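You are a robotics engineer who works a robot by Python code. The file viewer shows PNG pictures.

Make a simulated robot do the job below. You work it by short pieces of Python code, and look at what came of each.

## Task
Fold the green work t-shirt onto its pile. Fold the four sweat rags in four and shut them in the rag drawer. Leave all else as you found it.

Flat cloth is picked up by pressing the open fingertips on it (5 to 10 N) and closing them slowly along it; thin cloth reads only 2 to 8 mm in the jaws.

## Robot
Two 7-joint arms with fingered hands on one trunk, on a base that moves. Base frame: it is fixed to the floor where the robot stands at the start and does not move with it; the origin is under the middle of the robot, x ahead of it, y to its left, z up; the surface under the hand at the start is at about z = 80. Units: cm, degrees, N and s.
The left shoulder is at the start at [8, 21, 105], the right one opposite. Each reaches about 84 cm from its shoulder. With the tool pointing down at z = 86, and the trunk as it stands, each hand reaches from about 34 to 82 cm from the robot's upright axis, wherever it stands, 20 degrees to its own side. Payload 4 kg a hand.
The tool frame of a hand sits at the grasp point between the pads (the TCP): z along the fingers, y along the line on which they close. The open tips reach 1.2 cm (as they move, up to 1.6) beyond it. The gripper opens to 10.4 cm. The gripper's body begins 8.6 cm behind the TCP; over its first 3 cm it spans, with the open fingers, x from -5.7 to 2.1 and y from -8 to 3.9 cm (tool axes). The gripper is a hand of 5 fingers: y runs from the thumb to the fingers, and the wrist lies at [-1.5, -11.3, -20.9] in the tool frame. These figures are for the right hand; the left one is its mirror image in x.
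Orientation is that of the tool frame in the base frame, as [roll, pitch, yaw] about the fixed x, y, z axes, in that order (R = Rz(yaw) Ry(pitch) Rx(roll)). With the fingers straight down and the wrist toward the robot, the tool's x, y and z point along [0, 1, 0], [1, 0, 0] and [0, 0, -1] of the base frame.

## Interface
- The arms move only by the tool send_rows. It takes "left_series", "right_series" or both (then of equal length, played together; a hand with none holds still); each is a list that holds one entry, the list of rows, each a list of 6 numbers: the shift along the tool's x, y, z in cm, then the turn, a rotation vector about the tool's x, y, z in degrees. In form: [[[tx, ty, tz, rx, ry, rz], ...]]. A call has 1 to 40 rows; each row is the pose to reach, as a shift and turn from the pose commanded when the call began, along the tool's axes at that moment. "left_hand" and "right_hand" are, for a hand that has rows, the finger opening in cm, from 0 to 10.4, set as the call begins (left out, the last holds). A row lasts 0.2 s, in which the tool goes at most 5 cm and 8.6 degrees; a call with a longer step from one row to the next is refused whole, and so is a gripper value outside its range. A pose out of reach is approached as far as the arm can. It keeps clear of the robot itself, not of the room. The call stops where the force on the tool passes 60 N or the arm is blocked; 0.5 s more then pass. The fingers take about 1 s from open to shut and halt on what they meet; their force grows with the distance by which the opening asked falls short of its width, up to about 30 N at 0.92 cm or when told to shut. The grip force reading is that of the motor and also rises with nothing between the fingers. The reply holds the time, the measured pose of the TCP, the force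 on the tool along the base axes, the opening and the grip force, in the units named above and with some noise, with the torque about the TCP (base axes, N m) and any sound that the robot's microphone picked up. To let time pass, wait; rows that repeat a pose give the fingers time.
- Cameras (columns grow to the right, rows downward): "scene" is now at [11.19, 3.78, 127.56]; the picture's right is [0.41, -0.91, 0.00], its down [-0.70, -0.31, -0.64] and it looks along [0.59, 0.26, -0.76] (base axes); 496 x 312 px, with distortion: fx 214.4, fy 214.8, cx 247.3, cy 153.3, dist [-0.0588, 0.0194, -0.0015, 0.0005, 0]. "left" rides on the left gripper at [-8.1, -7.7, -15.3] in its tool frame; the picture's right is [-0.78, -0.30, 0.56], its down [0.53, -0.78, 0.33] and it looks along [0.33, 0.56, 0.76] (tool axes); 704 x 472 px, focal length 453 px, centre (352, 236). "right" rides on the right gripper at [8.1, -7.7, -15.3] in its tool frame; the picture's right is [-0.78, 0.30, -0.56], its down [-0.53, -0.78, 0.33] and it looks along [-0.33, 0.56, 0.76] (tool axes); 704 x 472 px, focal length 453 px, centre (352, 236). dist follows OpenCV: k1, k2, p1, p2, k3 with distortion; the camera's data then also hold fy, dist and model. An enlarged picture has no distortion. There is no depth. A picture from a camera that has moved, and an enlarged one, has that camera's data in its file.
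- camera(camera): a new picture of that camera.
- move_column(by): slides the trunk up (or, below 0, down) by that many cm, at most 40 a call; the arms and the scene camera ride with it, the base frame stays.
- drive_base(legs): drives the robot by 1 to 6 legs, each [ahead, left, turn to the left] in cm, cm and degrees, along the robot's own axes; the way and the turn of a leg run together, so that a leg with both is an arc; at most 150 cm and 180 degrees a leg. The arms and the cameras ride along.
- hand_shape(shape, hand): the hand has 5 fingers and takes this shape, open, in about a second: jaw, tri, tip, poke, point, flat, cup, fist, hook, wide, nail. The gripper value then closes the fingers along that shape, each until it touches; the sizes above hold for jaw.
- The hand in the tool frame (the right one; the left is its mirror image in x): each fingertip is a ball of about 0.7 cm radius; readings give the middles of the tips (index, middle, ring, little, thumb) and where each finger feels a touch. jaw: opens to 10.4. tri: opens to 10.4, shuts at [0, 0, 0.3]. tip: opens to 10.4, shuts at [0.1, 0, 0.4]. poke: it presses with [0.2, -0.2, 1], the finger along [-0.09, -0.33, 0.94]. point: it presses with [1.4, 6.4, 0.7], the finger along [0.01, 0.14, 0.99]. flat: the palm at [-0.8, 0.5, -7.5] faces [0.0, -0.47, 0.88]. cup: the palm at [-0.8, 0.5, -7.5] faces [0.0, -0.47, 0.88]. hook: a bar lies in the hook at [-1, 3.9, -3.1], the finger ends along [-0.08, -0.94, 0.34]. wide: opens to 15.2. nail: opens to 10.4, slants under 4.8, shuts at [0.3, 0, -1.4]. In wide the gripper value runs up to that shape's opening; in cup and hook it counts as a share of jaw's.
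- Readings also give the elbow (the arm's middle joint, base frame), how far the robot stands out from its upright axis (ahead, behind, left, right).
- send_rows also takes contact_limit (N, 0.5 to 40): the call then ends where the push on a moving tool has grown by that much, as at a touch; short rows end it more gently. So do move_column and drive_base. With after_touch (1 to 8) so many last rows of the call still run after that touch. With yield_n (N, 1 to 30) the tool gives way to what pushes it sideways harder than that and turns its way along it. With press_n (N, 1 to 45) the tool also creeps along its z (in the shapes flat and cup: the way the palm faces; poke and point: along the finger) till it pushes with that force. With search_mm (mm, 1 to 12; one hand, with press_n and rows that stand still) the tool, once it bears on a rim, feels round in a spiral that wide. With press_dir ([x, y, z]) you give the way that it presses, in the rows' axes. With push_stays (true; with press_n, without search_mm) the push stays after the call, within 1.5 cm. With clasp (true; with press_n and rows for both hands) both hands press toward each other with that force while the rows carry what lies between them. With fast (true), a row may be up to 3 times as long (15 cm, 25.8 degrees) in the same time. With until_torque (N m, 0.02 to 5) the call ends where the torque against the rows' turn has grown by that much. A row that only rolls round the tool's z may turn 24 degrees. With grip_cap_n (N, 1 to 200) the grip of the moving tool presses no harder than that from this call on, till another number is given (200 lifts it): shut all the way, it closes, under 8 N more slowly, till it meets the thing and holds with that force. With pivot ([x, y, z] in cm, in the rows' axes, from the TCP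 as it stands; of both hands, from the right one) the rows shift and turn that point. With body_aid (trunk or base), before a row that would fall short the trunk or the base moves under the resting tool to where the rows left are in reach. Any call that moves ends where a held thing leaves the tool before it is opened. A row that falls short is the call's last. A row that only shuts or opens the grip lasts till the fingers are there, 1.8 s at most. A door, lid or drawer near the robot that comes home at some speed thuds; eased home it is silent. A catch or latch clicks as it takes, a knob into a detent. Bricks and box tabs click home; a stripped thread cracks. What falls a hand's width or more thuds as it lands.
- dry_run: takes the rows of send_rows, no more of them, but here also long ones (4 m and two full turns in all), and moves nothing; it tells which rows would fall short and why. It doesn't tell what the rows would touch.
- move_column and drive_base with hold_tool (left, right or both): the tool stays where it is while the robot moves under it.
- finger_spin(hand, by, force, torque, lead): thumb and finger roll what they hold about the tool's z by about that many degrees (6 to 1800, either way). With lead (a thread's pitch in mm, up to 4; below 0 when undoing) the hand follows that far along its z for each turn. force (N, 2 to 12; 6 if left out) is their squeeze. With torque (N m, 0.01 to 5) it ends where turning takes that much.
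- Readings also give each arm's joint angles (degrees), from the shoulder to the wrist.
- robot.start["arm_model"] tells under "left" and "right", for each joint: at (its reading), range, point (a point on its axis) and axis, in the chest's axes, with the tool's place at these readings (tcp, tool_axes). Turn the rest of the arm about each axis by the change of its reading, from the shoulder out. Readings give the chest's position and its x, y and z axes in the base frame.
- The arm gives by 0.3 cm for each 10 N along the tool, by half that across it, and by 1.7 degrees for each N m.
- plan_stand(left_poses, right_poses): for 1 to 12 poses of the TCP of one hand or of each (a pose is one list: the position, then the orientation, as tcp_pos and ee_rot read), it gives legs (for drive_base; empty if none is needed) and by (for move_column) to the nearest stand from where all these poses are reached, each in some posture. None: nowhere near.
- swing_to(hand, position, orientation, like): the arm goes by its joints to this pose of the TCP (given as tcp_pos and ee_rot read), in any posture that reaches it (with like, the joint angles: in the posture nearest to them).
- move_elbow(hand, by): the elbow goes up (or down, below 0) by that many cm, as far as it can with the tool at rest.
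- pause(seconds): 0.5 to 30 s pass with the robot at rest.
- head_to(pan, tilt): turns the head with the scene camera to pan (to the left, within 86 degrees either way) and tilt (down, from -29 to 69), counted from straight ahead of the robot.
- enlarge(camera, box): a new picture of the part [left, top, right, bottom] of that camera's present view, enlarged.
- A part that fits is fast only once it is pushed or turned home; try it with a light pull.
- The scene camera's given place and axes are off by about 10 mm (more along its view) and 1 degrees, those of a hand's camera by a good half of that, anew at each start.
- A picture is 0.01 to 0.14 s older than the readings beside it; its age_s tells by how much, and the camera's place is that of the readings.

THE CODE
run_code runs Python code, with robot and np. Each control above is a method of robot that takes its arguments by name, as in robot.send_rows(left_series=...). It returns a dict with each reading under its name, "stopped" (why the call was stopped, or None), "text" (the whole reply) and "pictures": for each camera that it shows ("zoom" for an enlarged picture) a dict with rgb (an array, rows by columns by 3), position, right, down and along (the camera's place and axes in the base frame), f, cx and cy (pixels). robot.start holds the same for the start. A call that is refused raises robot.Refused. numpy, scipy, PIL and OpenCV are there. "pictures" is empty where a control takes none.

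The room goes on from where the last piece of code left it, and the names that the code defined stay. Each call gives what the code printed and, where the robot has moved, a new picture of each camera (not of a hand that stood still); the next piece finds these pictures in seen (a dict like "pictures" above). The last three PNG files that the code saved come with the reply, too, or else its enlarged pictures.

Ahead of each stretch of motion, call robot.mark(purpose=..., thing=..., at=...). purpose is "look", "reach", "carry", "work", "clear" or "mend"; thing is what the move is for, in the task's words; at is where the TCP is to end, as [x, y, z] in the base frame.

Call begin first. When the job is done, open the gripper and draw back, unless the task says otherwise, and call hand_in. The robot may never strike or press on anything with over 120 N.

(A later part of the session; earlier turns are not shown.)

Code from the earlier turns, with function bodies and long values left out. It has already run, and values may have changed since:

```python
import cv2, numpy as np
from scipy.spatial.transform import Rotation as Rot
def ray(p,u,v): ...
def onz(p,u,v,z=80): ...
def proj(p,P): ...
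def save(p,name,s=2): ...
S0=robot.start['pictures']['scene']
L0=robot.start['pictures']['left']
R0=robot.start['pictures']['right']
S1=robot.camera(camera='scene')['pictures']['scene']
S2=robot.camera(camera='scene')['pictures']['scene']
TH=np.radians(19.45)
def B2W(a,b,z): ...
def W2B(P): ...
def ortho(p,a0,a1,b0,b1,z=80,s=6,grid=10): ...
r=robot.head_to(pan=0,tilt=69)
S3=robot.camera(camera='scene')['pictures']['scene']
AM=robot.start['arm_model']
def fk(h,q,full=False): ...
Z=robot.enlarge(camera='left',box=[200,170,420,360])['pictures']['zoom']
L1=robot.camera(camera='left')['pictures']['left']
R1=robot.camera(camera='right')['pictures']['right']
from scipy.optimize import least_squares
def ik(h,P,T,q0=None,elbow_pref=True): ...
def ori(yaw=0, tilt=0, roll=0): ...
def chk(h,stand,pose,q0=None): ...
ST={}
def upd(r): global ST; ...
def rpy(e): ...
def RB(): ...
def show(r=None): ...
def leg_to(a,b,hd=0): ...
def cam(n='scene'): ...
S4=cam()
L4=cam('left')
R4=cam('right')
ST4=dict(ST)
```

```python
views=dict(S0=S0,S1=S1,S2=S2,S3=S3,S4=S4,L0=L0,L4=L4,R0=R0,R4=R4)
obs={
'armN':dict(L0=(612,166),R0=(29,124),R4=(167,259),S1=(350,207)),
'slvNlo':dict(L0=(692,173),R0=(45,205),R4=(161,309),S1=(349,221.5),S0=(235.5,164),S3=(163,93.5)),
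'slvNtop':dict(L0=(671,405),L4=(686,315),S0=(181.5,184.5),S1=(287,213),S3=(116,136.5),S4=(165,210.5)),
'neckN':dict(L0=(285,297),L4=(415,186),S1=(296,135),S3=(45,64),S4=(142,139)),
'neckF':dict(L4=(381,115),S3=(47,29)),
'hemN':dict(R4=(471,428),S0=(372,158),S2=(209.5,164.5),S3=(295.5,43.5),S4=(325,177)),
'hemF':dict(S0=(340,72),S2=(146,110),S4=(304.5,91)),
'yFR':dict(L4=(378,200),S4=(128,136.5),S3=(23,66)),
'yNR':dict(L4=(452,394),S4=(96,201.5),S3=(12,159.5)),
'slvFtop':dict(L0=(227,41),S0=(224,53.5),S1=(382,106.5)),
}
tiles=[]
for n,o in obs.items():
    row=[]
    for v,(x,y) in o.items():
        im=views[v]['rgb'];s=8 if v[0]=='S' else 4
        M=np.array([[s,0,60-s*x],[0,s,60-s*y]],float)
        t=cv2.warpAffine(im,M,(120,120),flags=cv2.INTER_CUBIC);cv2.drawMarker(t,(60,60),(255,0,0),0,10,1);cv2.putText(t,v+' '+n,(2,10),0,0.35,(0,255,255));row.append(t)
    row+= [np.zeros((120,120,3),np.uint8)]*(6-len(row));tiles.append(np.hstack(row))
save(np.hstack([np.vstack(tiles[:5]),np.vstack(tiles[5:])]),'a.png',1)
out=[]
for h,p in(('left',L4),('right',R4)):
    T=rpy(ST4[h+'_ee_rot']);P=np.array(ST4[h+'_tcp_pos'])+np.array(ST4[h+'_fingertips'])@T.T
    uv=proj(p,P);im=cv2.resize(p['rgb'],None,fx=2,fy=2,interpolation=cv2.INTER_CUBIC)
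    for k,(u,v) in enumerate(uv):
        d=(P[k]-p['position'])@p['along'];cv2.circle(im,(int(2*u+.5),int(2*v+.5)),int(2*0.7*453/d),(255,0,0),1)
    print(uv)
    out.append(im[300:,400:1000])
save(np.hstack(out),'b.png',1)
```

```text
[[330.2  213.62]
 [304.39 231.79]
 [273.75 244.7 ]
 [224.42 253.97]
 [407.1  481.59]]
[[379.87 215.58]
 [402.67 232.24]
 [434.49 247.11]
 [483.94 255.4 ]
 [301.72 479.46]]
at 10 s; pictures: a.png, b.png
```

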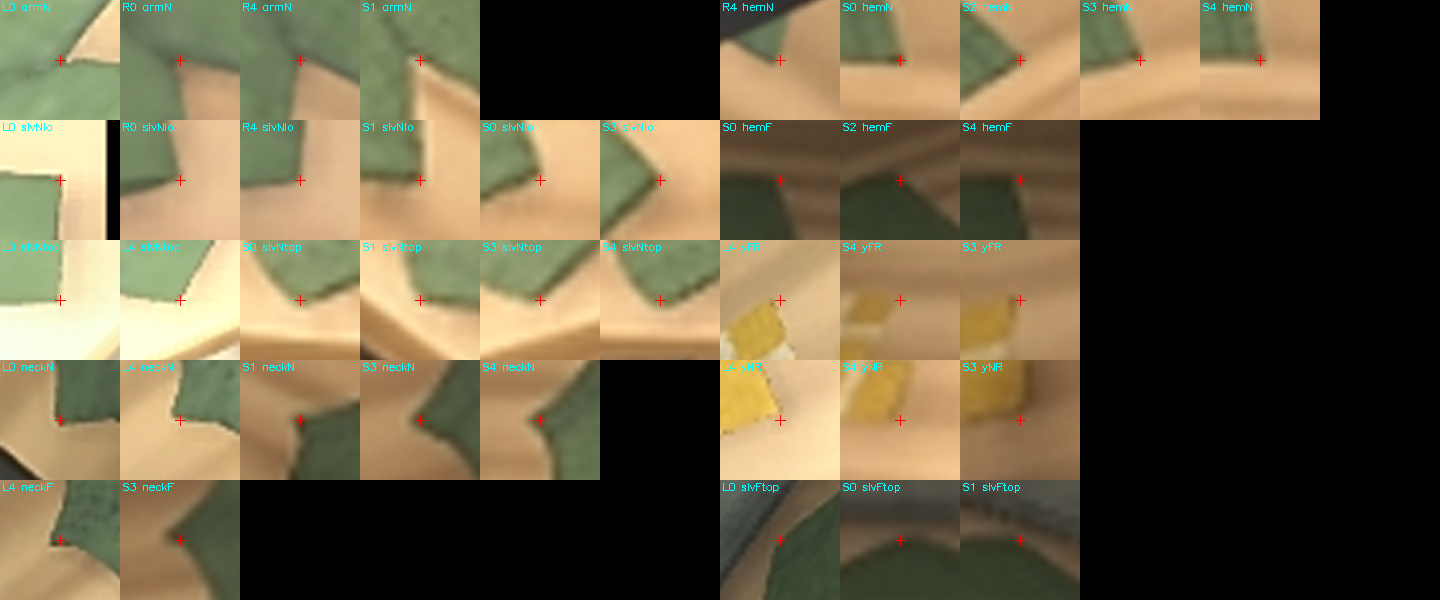

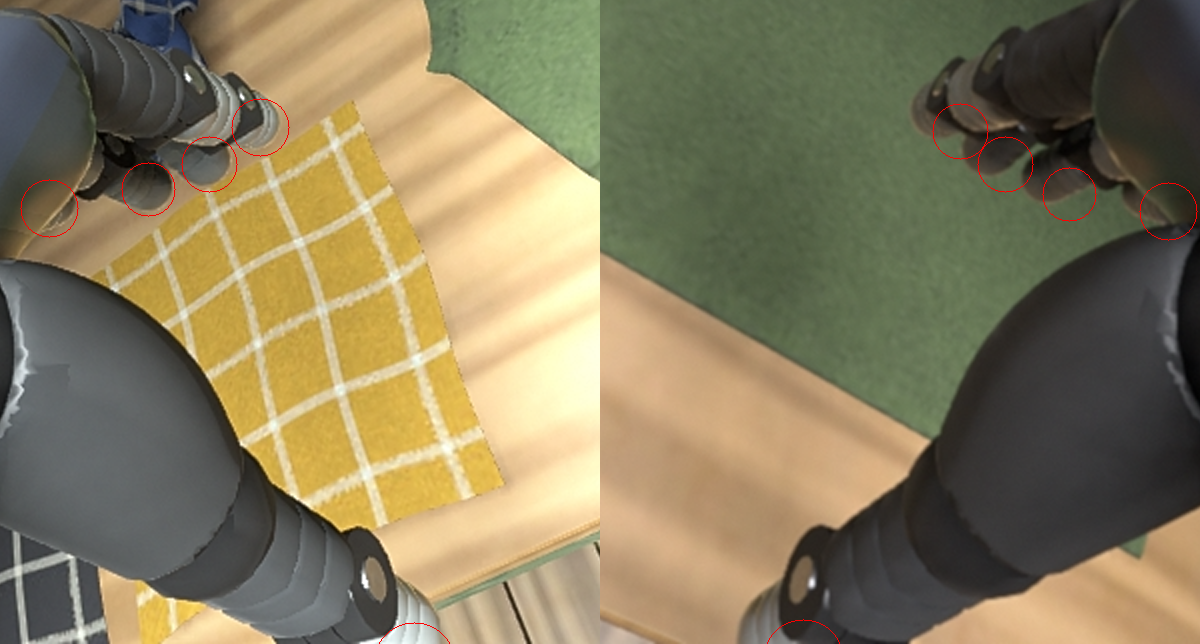

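```python
obs['armN']['L0']=(613,166);obs['armN']['S1']=(349.2,207);obs['neckN']['L4']=(413.5,185.5);obs['neckF']['L4']=(379,116);obs['neckF']['S3']=(45.5,28.5)
obs['neckN']['S3']=(44.2,64);obs['neckN']['S4']=(141,139);obs['neckN']['S1']=(295.3,135)
obs['yFR']=dict(L4=(377,200),S4=(127.7,135.5),S3=(22.7,65.5));obs['yNR']['S3']=(12.5,158.7)
obs['hemF']['S2']=(145.5,109.3);obs['hemF']['S4']=(304.2,90.4);obs['slvNtop']['S0']=(181.5,185);obs['slvNtop']['S4']=(165.2,211.2)
del obs['slvFtop']
def corr(p,d):
    q=dict(p);C=np.stack([p['right'],p['down'],p['along']],1)
    C2=C@Rot.from_rotvec(np.radians(d[3:6])).as_matrix()
    q['position']=np.array(p['position'])+C@d[:3];q['right'],q['down'],q['along']=C2.T
    return q
names=list(obs)
tipobs={'L':('left',L4,[(324,210),(302,230),(273,243)]),'R':('right',R4,[(370.5,205.5),(396.5,224),(426,236)])}
def res(x):
    D=dict(S=x[:6],L=x[6:12],R=x[12:18]);z=x[18];r=[]
    for i,n in enumerate(names):
        P=np.r_[x[19+2*i:21+2*i],z]
        for v,uv in obs[n].items():
            r+=list((proj(corr(views[v],D[v[0]]),P)[0]-uv)/(0.7 if v[0]=='S' else 2.0))
    for k,(h,p,uvs) in tipobs.items():
        T=rpy(ST4[h+'_ee_rot']);P=np.array(ST4[h+'_tcp_pos'])+np.array(ST4[h+'_fingertips'])@T.T
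        r+=list((proj(corr(p,D[k]),P[:3])-uvs).ravel()/4)
    r+=list(D['S']/[.7,.7,1,.7,.7,.7])+list(D['L']/.45)+list(D['R']/.45)+[(z-80.2)/0.7]
    return np.array(r)
x0=np.r_[np.zeros(18),80.2,np.concatenate([onz(views[list(obs[n])[0]],*list(obs[n].values())[0])[:2] for n in names])]
s=least_squares(res,x0);x=s.x
print('rms',np.sqrt(np.mean(s.fun**2)),'z',x[18]);print(x[:18].reshape(3,6))
for i,n in enumerate(names): print(n,W2B(np.r_[x[19+2*i:21+2*i],x[18]]))
CAL=dict(scene=x[:6],left=x[6:12],right=x[12:18])
def cam(n='scene'): return corr(robot.camera(camera=n)['pictures'][n],CAL[n])
def zoom(box,n='scene'):
    p0=robot.camera(camera=n)['pictures'][n];p=robot.enlarge(camera=n,box=[int(v) for v in box])['pictures']['zoom']
    C=np.stack([p0['right'],p0['down'],p0['along']],1);d=CAL[n]
    Rw=C@Rot.from_rotvec(np.radians(d[3:6])).as_matrix()@C.T
    q=dict(p);q['position']=np.array(p['position'])+C@d[:3]
    for k in('right','down','along'): q[k]=Rw@np.array(p[k])
    return q
save(ortho(corr(S4,CAL['scene']),-10,90,-100,110,z=x[18],s=6),'a.png',1)
```

```text
rms 0.47789827247056 z 80.03414435576215
[[ 0.36 -0.7  -0.18  0.15 -0.    0.15]
 [ 0.18  0.07 -0.4  -0.23  0.14  0.18]
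 [ 0.36  0.38 -0.05  0.08 -0.01  0.56]]
armN [16.16  7.49 80.03]
slvNlo [11.63  5.59 80.03]
slvNtop [ 3.31 18.98 80.03]
neckN [33.72 36.17 80.03]
neckF [48.94 35.96 80.03]
hemN [ 16.38 -33.96  80.03]
hemF [ 65.82 -34.56  80.03]
yFR [35.39 42.15 80.03]
yNR [ 6.04 43.18 80.03]
at 10 s; pictures: a.png
```

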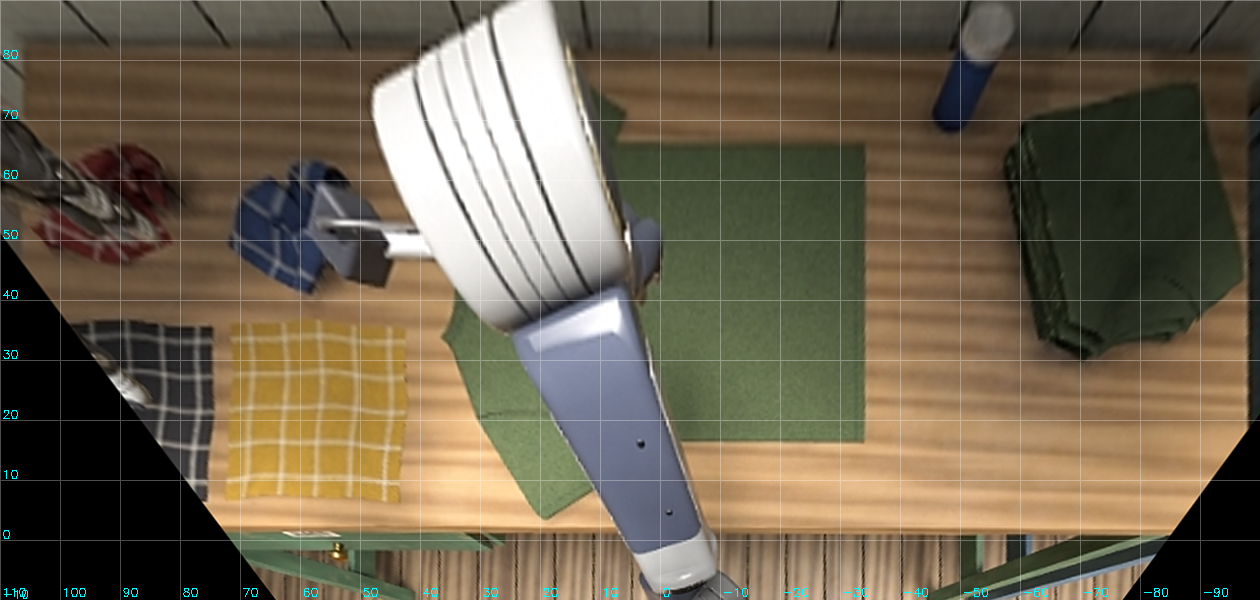

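```python
from scipy.interpolate import PchipInterpolator
from scipy.spatial.transform import RotationSpline, Slerp
def cur(h):
    P=np.array(ST[h+'_tcp_pos'],float);T=rpy(ST[h+'_ee_rot']);F=T.T@np.array(ST[h+'_wrist_force'])
    if np.linalg.norm(F)>2: P=P-T@(F*[.015,.015,.03])
    return P,T
def curB(h):
    P,T=cur(h);M=RB().T@T@ori().T
    y,rl,p=Rot.from_matrix(M).as_euler('ZXY',degrees=True)
    return np.r_[W2B(P),y,-p,rl]
def full(w): w=list(w);return np.array(w+[0]*(6-len(w)),float)
def plan(W,step=3.5,rstep=6.5,ease=True,nmin=1):
    # W: {hand:[waypoints (a,b,z,yaw,tilt,roll)]} of equal length -> {hand: array of poses, one a row}
    K={h:np.array([curB(h)]+[full(w) for w in ws]) for h,ws in W.items()}
    d=np.max([np.maximum(np.linalg.norm(np.diff(k[:,:3],axis=0),axis=1)/step,np.linalg.norm(np.diff(k[:,3:],axis=0),axis=1)/rstep) for k in K.values()],0)
    t=np.r_[0,np.cumsum(np.maximum(d,0.3))]
    sp={h:PchipInterpolator(t,k) for h,k in K.items()}
    n=max(nmin,int(np.ceil(t[-1]+(2 if ease else 0))))
    while True:
        v=np.ones(n)
        if ease and n>=4: v[0]=v[-1]=.35;v[1]=v[-2]=.75
        tt=np.cumsum(v)/v.sum()*t[-1]
        out={h:sp[h](tt) for h in K};ok=True
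        for h in K:
            q=np.vstack([K[h][0],out[h]])
            Rs=Rot.from_matrix([ori(*p[3:]) for p in q])
            if np.linalg.norm(np.diff(q[:,:3],axis=0),axis=1).max()>4.8 or np.degrees((Rs[:-1].inv()*Rs[1:]).magnitude()).max()>8.2: ok=False
        if ok: return out
        n+=1
def rows_of(h,poses):
    P0,T0=cur(h);rows=[]
    for p in poses:
        P=B2W(*p[:3]);T=RB()@ori(*p[3:])
        rows.append([float(v) for v in np.r_[T0.T@(P-P0),Rot.from_matrix(T0.T@T).as_rotvec(degrees=True)]])
    return rows
def go(left=None,right=None,lh=None,rh=None,step=3.5,rstep=6.5,dry=False,ease=True,nmin=1,quiet=False,**kw):
    W={h:w for h,w in(('left',left),('right',right)) if w is not None}
    pl=plan(W,step,rstep,ease,nmin);n=len(next(iter(pl.values())))
    if dry:
        idx=np.unique(np.linspace(0,n-1,min(n,40)).astype(int))
        r=robot.dry_run(**{h+'_series':[rows_of(h,pl[h][idx])] for h in pl});print('dry',n,'rows:',r['text']);return r
    for i in range(0,n,40):
        a={h+'_series':[rows_of(h,pl[h][i:i+40])] for h in pl}
        if i==0:
            if lh is not None:a['left_hand']=lh
            if rh is not None:a['right_hand']=rh
        r=upd(robot.send_rows(**a,**kw))
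        if r['stopped']: break
    if not quiet or r['stopped']: show(r)
    return r
def stay(hs,n=3,w=None,quiet=False,**kw):
    a={h+'_series':[[[0]*6]*n] for h in hs}
    if w is not None:
        for h in hs:a[h+'_hand']=w
    r=upd(robot.send_rows(**a,**kw))
    if not quiet or r['stopped']: show(r)
    return r
def mark(purpose,thing,p): robot.mark(purpose=purpose,thing=thing,at=[float(v) for v in B2W(*p[:3])])
LR=('left','right')
print(curB('left'),curB('right'))
GL=(9,16.3);GR=(20.1,-30.8)
mark('reach','green work t-shirt',(*GL,81.5))
Lw=[(GL[0]-.5,GL[1]+1,90),(*GL,82.6)];Rw=[(GR[0]-1,GR[1]+2,90),(*GR,82.6)]
go(Lw,Rw,dry=True)
go(Lw,Rw,lh=4.5,rh=4.5)
print(ST['left_fingertips'],ST['right_fingertips'])
```

```text
[  2.79  33.44 116.59   0.35  -0.1   -0.2 ] [  6.67   1.43 107.92   0.25  -0.1   -0.2 ]
dry 15 rows: every row is in reach
left fingertips at the last pose, as now bent (base frame): [[43.9, 32.2, 82.4], [43.5, 33.8, 82.3], [43.0, 35.5, 82.7], [42.2, 36.8, 84.6], [32.7, 28.9, 82.5]]
right fingertips at the last pose, as now bent (base frame): [[69.7, -7.4, 82.3], [70.3, -9.0, 82.2], [70.9, -10.6, 82.6], [71.2, -12.1, 84.5], [58.8, -11.9, 82.4]]
t 14.4 stop None | base [-35.59  -6.72] hd 0.4 chest z 120.85
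  left [ 9.1  16.27 82.61] F [-0.67 -0.08 -0.6 ] w 4.54 g 0.0 q [  83.   40. -104.  111.   19.  -66.   34.] el [-27.  34.  98.]
  right [ 20.17 -30.92  82.36] F [-0.02  0.54 -0.3 ] w 4.43 g 0.0 q [-38.  35.  68.  89. -13. -70. -34.] el [-15. -16.  96.]
  >> left joints allow a turn about the tool's z of: [210.0, -70.0]
  >> right joints allow a turn about the tool's z of: [160.0, -130.0]
[[-0.58, 2.93, 0.47], [1.15, 3.06, 0.41], [2.7, 3.01, 0.0], [4.32, 3.2, -1.22], [-0.05, -3.0, 0.26]] [[0.59, 2.89, 0.39], [-1.15, 2.91, 0.4], [-2.68, 2.95, -0.01], [-4.3, 3.15, -1.22], [0.01, -3.08, 0.28]]
at 14 s; pictures: scene, right, left
```

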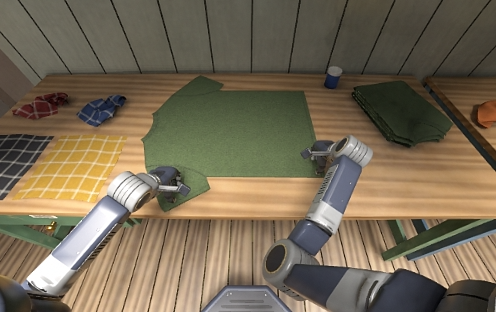

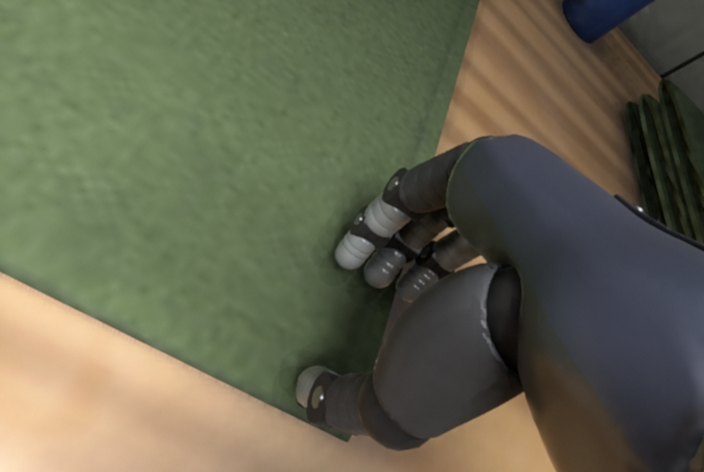

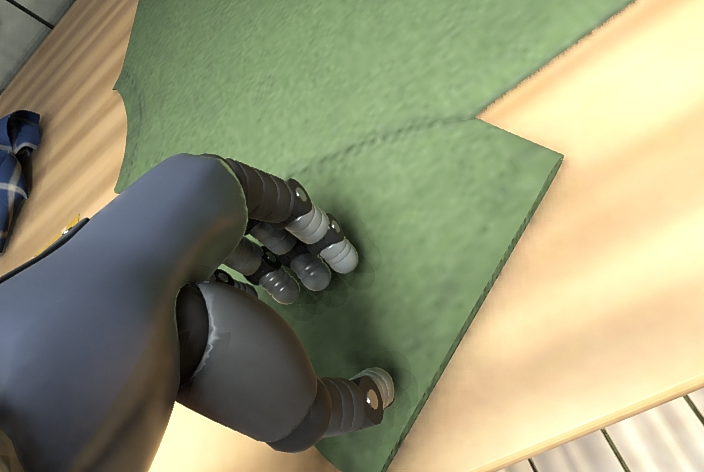

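```python
r=stay(LR,6,press_n=7)
print(r['left_fingertips'],r['right_fingertips'])
r=stay(LR,6,w=0,press_n=7,grip_cap_n=7.5)
print(r['left_fingertips'],r['right_fingertips'])
```

```text
t 16.1 stop None | base [-35.59  -6.72] hd 0.4 chest z 120.99
  left [ 9.04 16.23 81.28] F [1.55 0.19 6.4 ] w 4.56 g 0.0 q [  85.   39. -107.  109.   17.  -63.   34.] el [-28.  34.  98.]
  right [ 20.09 -30.97  81.36] F [-1.17 -0.01  7.9 ] w 4.4 g 0.1 q [-38.  34.  68.  87. -11. -68. -34.] el [-16. -16.  95.]
  >> left_mean force: [0.46, 0.03, 1.61]
  >> right_mean force: [-0.12, 0.22, 3.11]
  >> left joints allow a turn about the tool's z of: [210.0, -80.0]
  >> right joints allow a turn about the tool's z of: [150.0, -130.0]
[[-0.58, 2.93, 0.47], [1.15, 3.06, 0.41], [2.7, 3.01, 0.0], [4.32, 3.2, -1.22], [-0.05, -3.0, 0.26]] [[0.59, 2.89, 0.39], [-1.15, 2.91, 0.4], [-2.68, 2.95, -0.01], [-4.3, 3.15, -1.22], [0.01, -3.08, 0.28]]
t 17.9 stop None | base [-35.59  -6.72] hd 0.4 chest z 120.97
  left [ 9.22 16.28 81.43] F [1.75 0.76 9.3 ] w 0.23 g 0.0 q [  85.   39. -106.  109.   17.  -63.   34.] el [-28.  34.  98.]
  right [ 20.26 -30.9   81.35] F [0.04 0.41 8.5 ] w 0.01 g 0.2 q [-38.  34.  68.  87. -12. -68. -34.] el [-16. -16.  95.]
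  >> left_mean force: [1.28, 0.24, 7.38]
  >> right_mean force: [1.15, 0.92, 7.85]
  >> left joints allow a turn about the tool's z of: [210.0, -80.0]
  >> right joints allow a turn about the tool's z of: [150.0, -130.0]
[[-0.62, 0.75, 0.49], [1.13, 0.9, 0.36], [2.73, 0.62, 0.06], [4.33, 0.71, -1.11], [0.01, -1.19, 0.34]] [[0.55, 0.49, 0.46], [-1.13, 0.57, 0.52], [-2.65, 0.47, 0.06], [-4.32, 0.75, -1.26], [-0.06, -1.12, 0.52]]
at 18 s; pictures: scene, right, left
```

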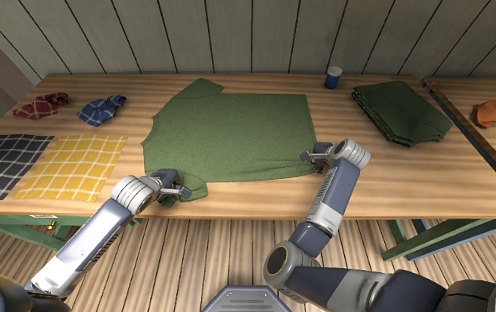

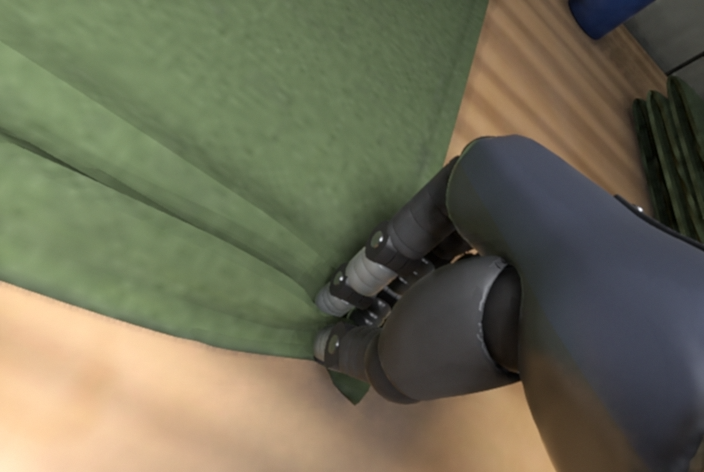

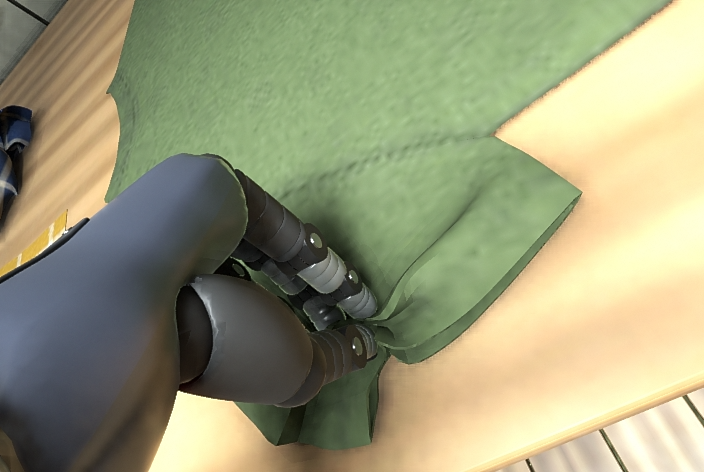

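```python
mark('work','green work t-shirt',(-8,16.3,88))
r=stay(LR,2,w=0,grip_cap_n=200)
r=go([(8.3,16.3,84)],[(19.3,-30.8,83.3)],step=1.2)
Z1=zoom([200,200,560,472],'left');Z2=zoom([150,200,510,472],'right')
save(np.hstack([Z1['rgb'],Z2['rgb']]),'a.png',1)
```

```text
t 19.2 stop None | base [-35.59  -6.72] hd 0.4 chest z 120.97
  left [ 9.03 16.15 81.33] F [0.48 0.15 6.7 ] w 0.0 g 29.6 q [  85.   39. -106.  110.   17.  -63.   34.] el [-28.  34.  98.]
  right [ 20.22 -30.76  81.29] F [-1.01  1.95  7.8 ] w 0.01 g 29.3 q [-38.  34.  68.  87. -12. -68. -34.] el [-16. -16.  95.]
  >> left_mean force: [0.97, -0.05, 6.66]
  >> right_mean force: [-1.13, 1.02, 7.16]
  >> left joints allow a turn about the tool's z of: [210.0, -80.0]
  >> right joints allow a turn about the tool's z of: [150.0, -130.0]
t 20.7 stop None | base [-35.59  -6.72] hd 0.4 chest z 121.02
  left [ 8.51 16.37 83.84] F [ 0.82 -0.08 -0.1 ] w 0.0 g 29.8 q [  84.   40. -104.  114.   20.  -68.   33.] el [-27.  34.  98.]
  right [ 19.19 -30.92  83.3 ] F [-0.22  0.29  0.  ] w 0.01 g 29.6 q [-40.  34.  68.  92. -12. -72. -33.] el [-16. -16.  96.]
  >> left joints allow a turn about the tool's z of: [210.0, -70.0]
  >> right joints allow a turn about the tool's z of: [170.0, -150.0]
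at 21 s; pictures: scene, right, left, a.png
```

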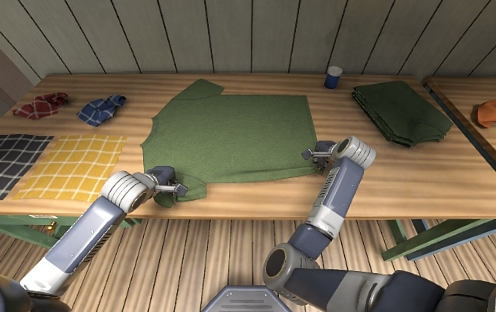

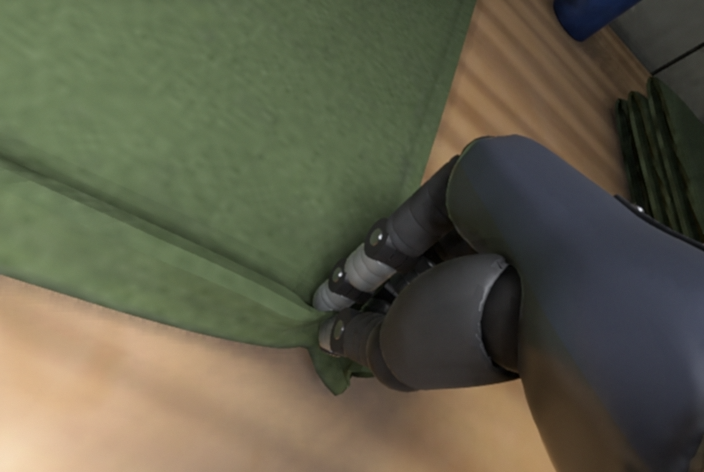

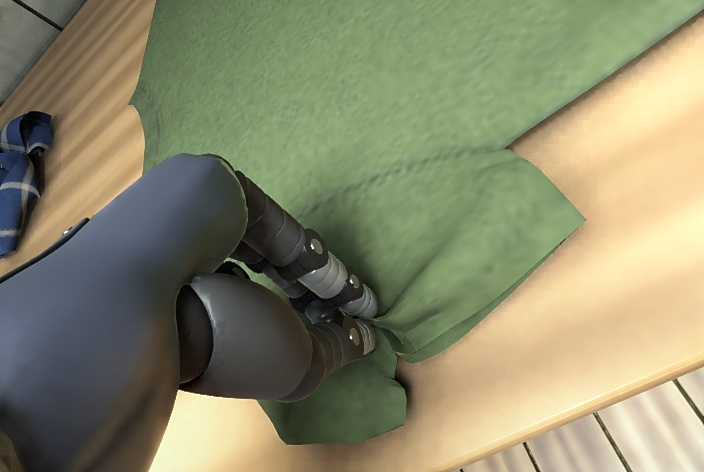

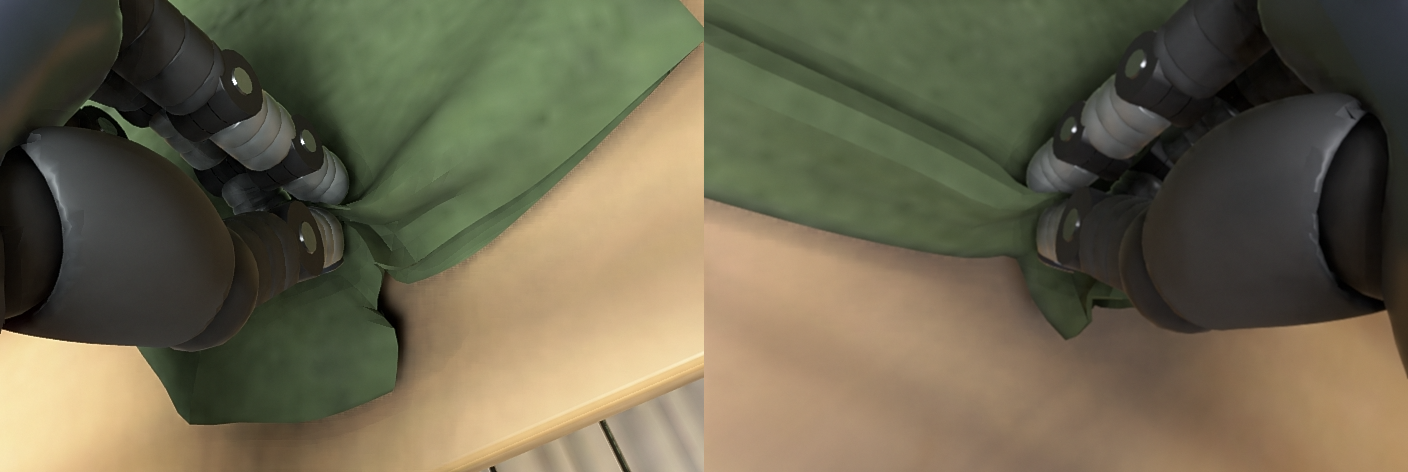

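```python
Lw=[(0,16.3,86.5),(-8,16.3,88)];Rw=[(10.6,-30.8,84.3),(2.0,-30.8,84.8)]
go(Lw,Rw,step=2,dry=True)
r=go(Lw,Rw,step=2)
save(ortho(cam(),-15,85,-60,60,z=80.3,s=9),'a.png',1)
```

```text
dry 11 rows: every row is in reach
left fingertips at the last pose, as now bent (base frame): [[22.8, 24.6, 87.6], [22.1, 26.2, 87.7], [21.2, 27.6, 88.0], [20.8, 29.2, 89.3], [21.3, 24.8, 87.8]]
right fingertips at the last pose, as now bent (base frame): [[47.5, -15.1, 84.3], [48.1, -17.1, 84.4], [48.3, -18.5, 84.7], [49.0, -19.9, 86.1], [46.7, -16.2, 84.4]]
t 27.2 stop None | base [-35.59  -6.72] hd 0.4 chest z 120.91
  left [-8.17 16.24 88.05] F [-0.16 -0.16 -0.5 ] w 0.0 g 29.6 q [ 103.   75. -143.  144.    2.  -58.   69.] el [-35.  42. 115.]
  right [  2.07 -30.62  84.75] F [ 0.6  -0.11 -0.5 ] w 0.01 g 30.1 q [-90.  30. 123. 126.  -1. -80. -43.] el [-29. -12.  96.]
  >> left joints allow a turn about the tool's z of: [30.0, 0.0]
  >> right joints allow a turn about the tool's z of: [230.0, -100.0]
at 27 s; pictures: scene, right, left, a.png
```

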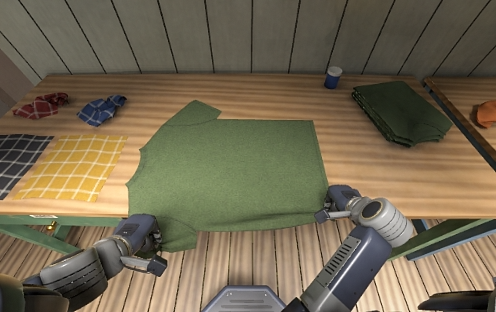

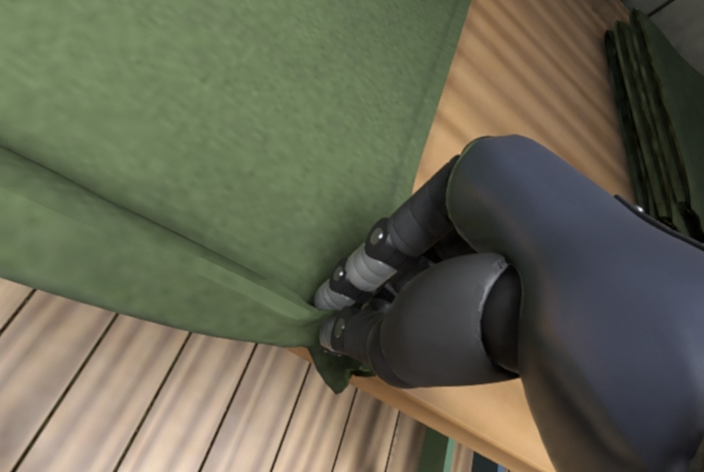

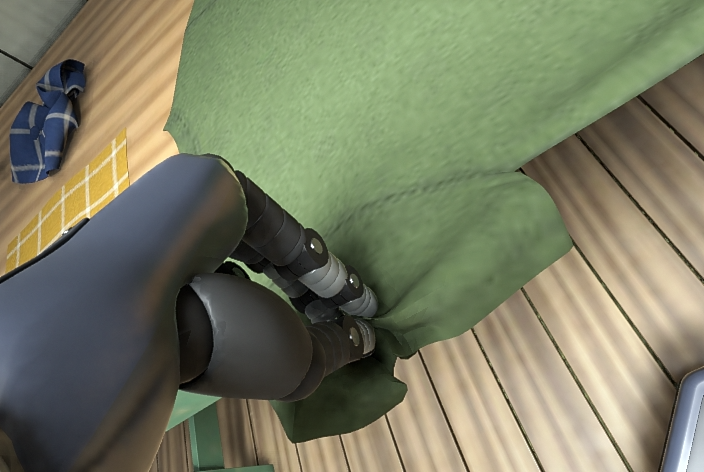

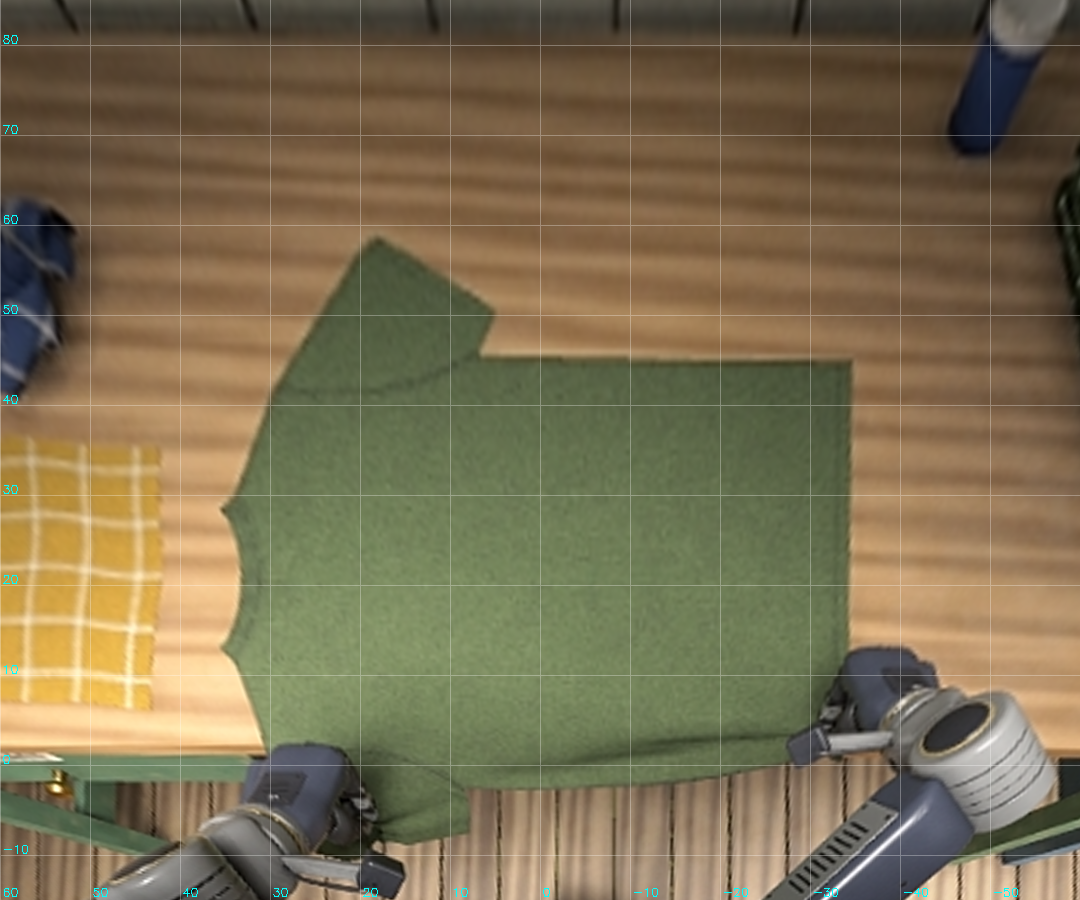

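```python
mark('work','green work t-shirt',(22.6,16.3,83.3))
Lw=[(-2,16.3,93,0,-8),(7,16.3,95.5,0,-18),(16.5,16.3,91.5,0,-28),(22.6,16.3,83.5,0,-35)]
Rw=[(4,-30.8,85.8,0,-8),(7,-30.8,86.3,0,-18),(10,-30.8,85.3,0,-30),(12,-30.8,83.3,0,-40)]
go(Lw,Rw,step=2.2,dry=True)
r=go(Lw,Rw,step=2.2)
save(ortho(cam(),-15,65,-50,50,z=80.5,s=10),'a.png',1)
```

```text
dry 20 rows: left hand would fall short: row 2 (row 2: the arm would meet the robot's body; short by 1.9 cm and 2.0 degrees; another posture of the arm reaches the last pose; with body_aid the robot looks for a place from which the rows are in reach)
left fingertips at the last pose, as now bent (base frame): [[51.4, 34.8, 82.8], [50.8, 36.4, 83.0], [50.1, 37.9, 83.4], [50.4, 39.7, 84.4], [50.3, 35.1, 83.7]]
right fingertips at the last pose, as now bent (base frame): [[56.6, -12.1, 82.6], [57.2, -14.1, 82.8], [57.6, -15.3, 83.3], [59.1, -16.5, 84.2], [56.1, -13.1, 83.5]]
t 32.1 stop None | base [-35.59  -6.72] hd 0.4 chest z 120.9
  left [22.63 16.46 83.43] F [ 0.39 -1.3  -0.4 ] w 0.0 g 29.9 q [ 26.  77. -98.  43.  86. -74.  18.] el [ -2.  29. 115.]
  right [ 11.97 -30.83  83.49] F [-0.31  0.32 -1.4 ] w 0.01 g 29.5 q [ -25.   47.   56.   73.  -40. -103.  -29.] el [ -9. -17. 100.]
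  >> left joints allow a turn about the tool's z of: [40.0, -60.0]
  >> right joints allow a turn about the tool's z of: [100.0, -90.0]
at 32 s; pictures: scene, right, left, a.png
```

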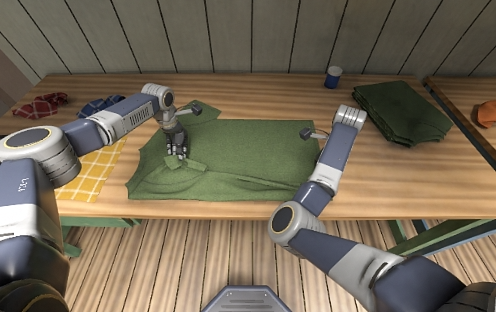

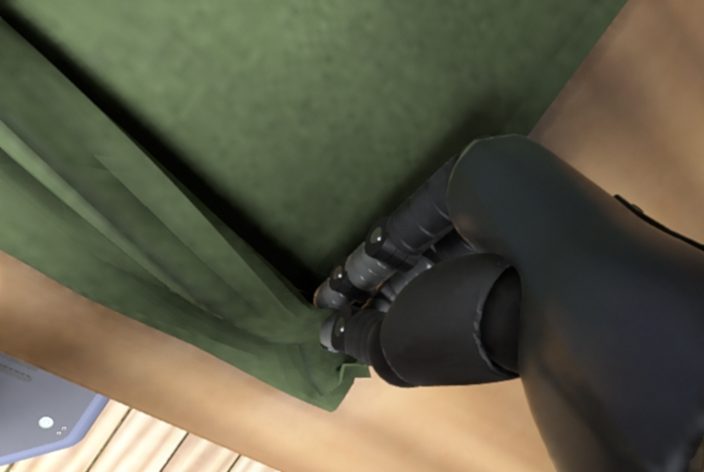

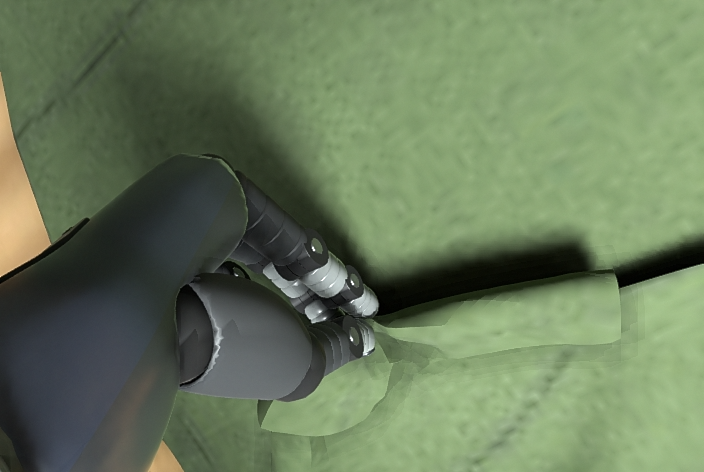

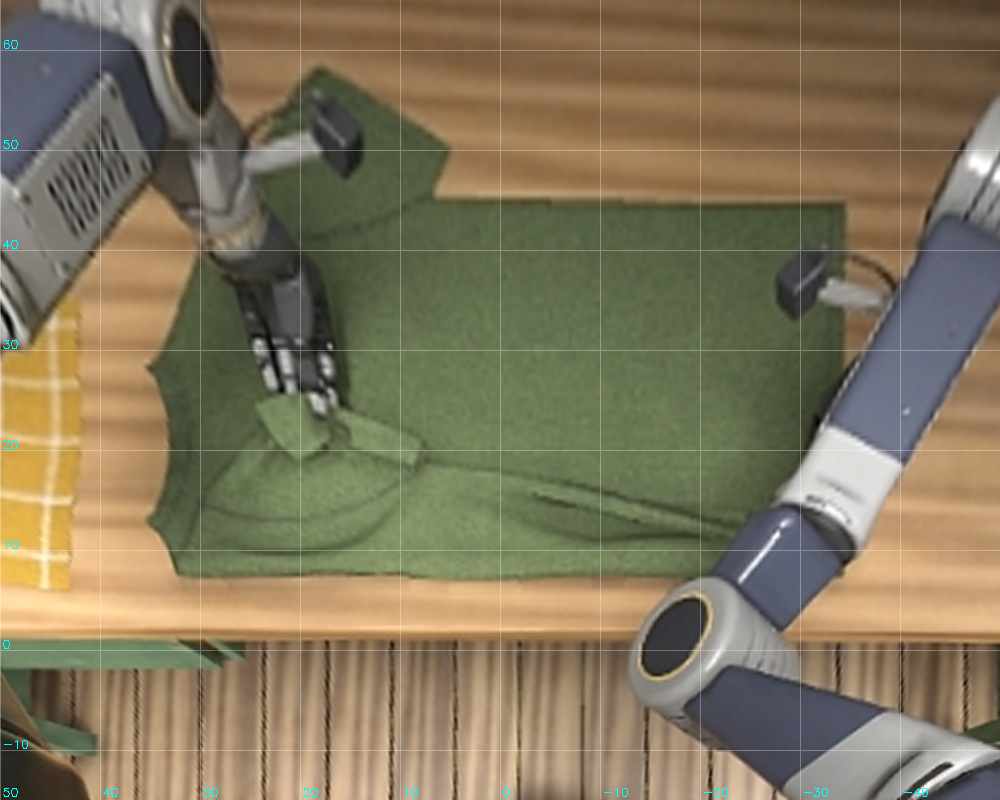

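```python
mark('clear','green work t-shirt',(25,16.3,93))
stay(LR,2,w=3.5,quiet=True)
r=go([(24.5,16.3,86.5,0,-28),(25,17,93,0,-10)],[(14.5,-30.8,86.5,0,-33),(18,-33,93,0,-10)],step=2.5)
def top(a0,a1,b0,b1,z=80.5,s=10,name='a.png',grid=10):
    p=cam();uv=proj(p,[B2W(a,b,z) for a in(a0,a1) for b in(b0,b1)]+[B2W(a,(b0+b1)/2,z) for a in(a0,a1)])
    x0,y0=np.maximum(uv.min(0)-3,0);x1,y1=np.minimum(uv.max(0)+3,[496,312])
    Z=zoom([x0,y0,x1,y1]);im=ortho(Z,a0,a1,b0,b1,z=z,s=s,grid=grid);save(im,name,1);return Z
Z=top(0,62,-42,42,s=12);save(Z,'b.png')
```

```text
t 36.0 stop None | base [-35.59  -6.72] hd 0.4 chest z 121.1
  left [24.97 16.86 93.09] F [-0.44  0.26 -0.2 ] w 3.57 g 0.1 q [ 42.  88. -98.  75.  74. -60.  38.] el [ -7.  36. 120.]
  right [ 18.11 -33.08  92.72] F [-0.65  0.55 -0.5 ] w 3.61 g 0.0 q [-27.  50.  58.  93. -28. -96. -38.] el [ -8. -16. 101.]
  >> left joints allow a turn about the tool's z of: [90.0, -110.0]
  >> right joints allow a turn about the tool's z of: [140.0, -50.0]
at 36 s; pictures: scene, right, left, a.png, b.png
```

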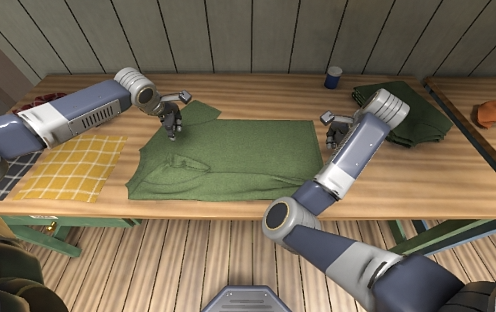

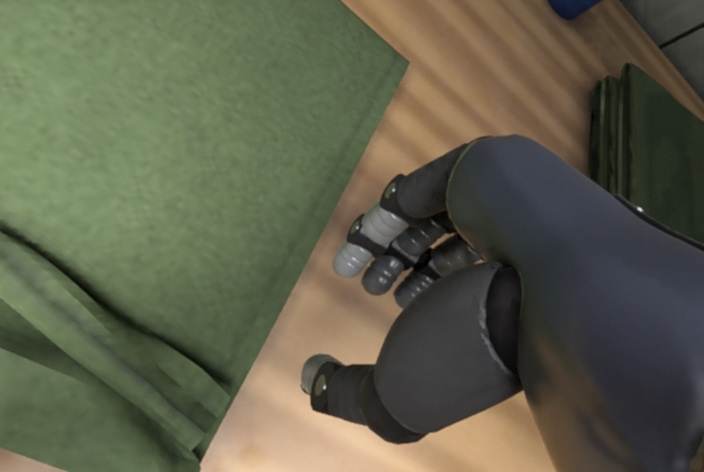

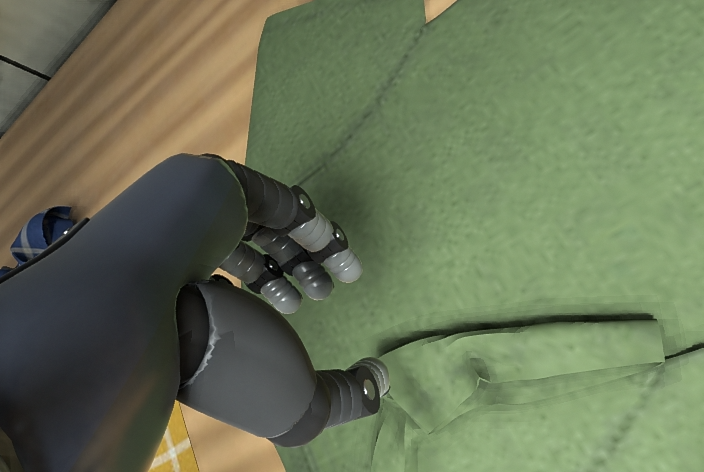

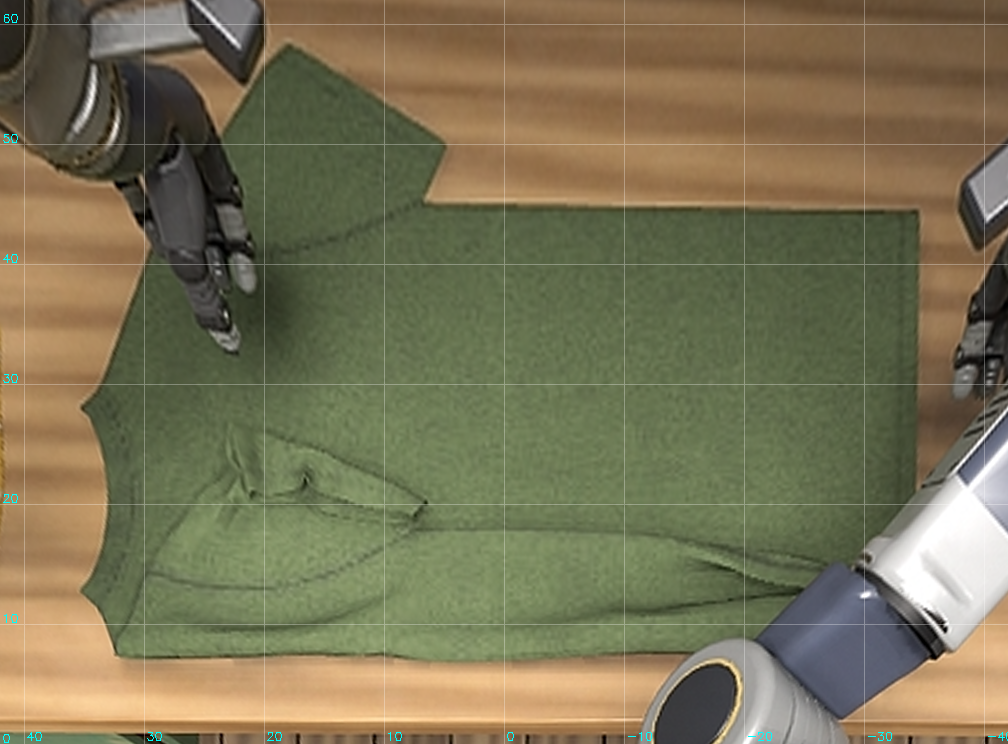

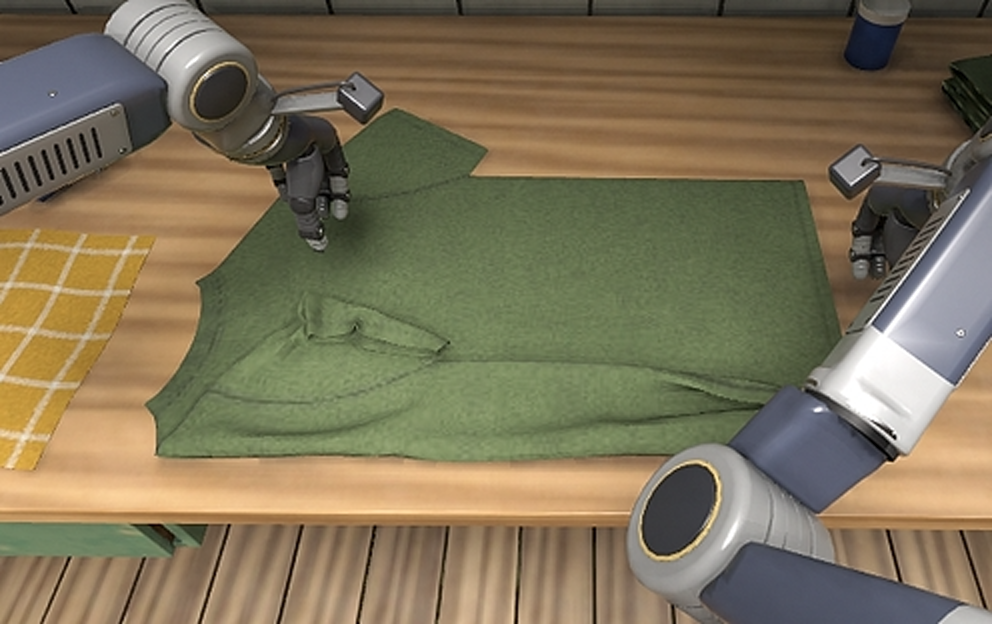

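```python
Z1=zoom([340,250,704,472],'left');save(Z1,'a.png',1.6)
Z2=zoom([0,200,400,472],'right');save(Z2,'b.png',1.6)
Z3=zoom([140,140,230,200]);save(Z3,'c.png',2)
```

```text
at 36 s; pictures: a.png, b.png, c.png
```

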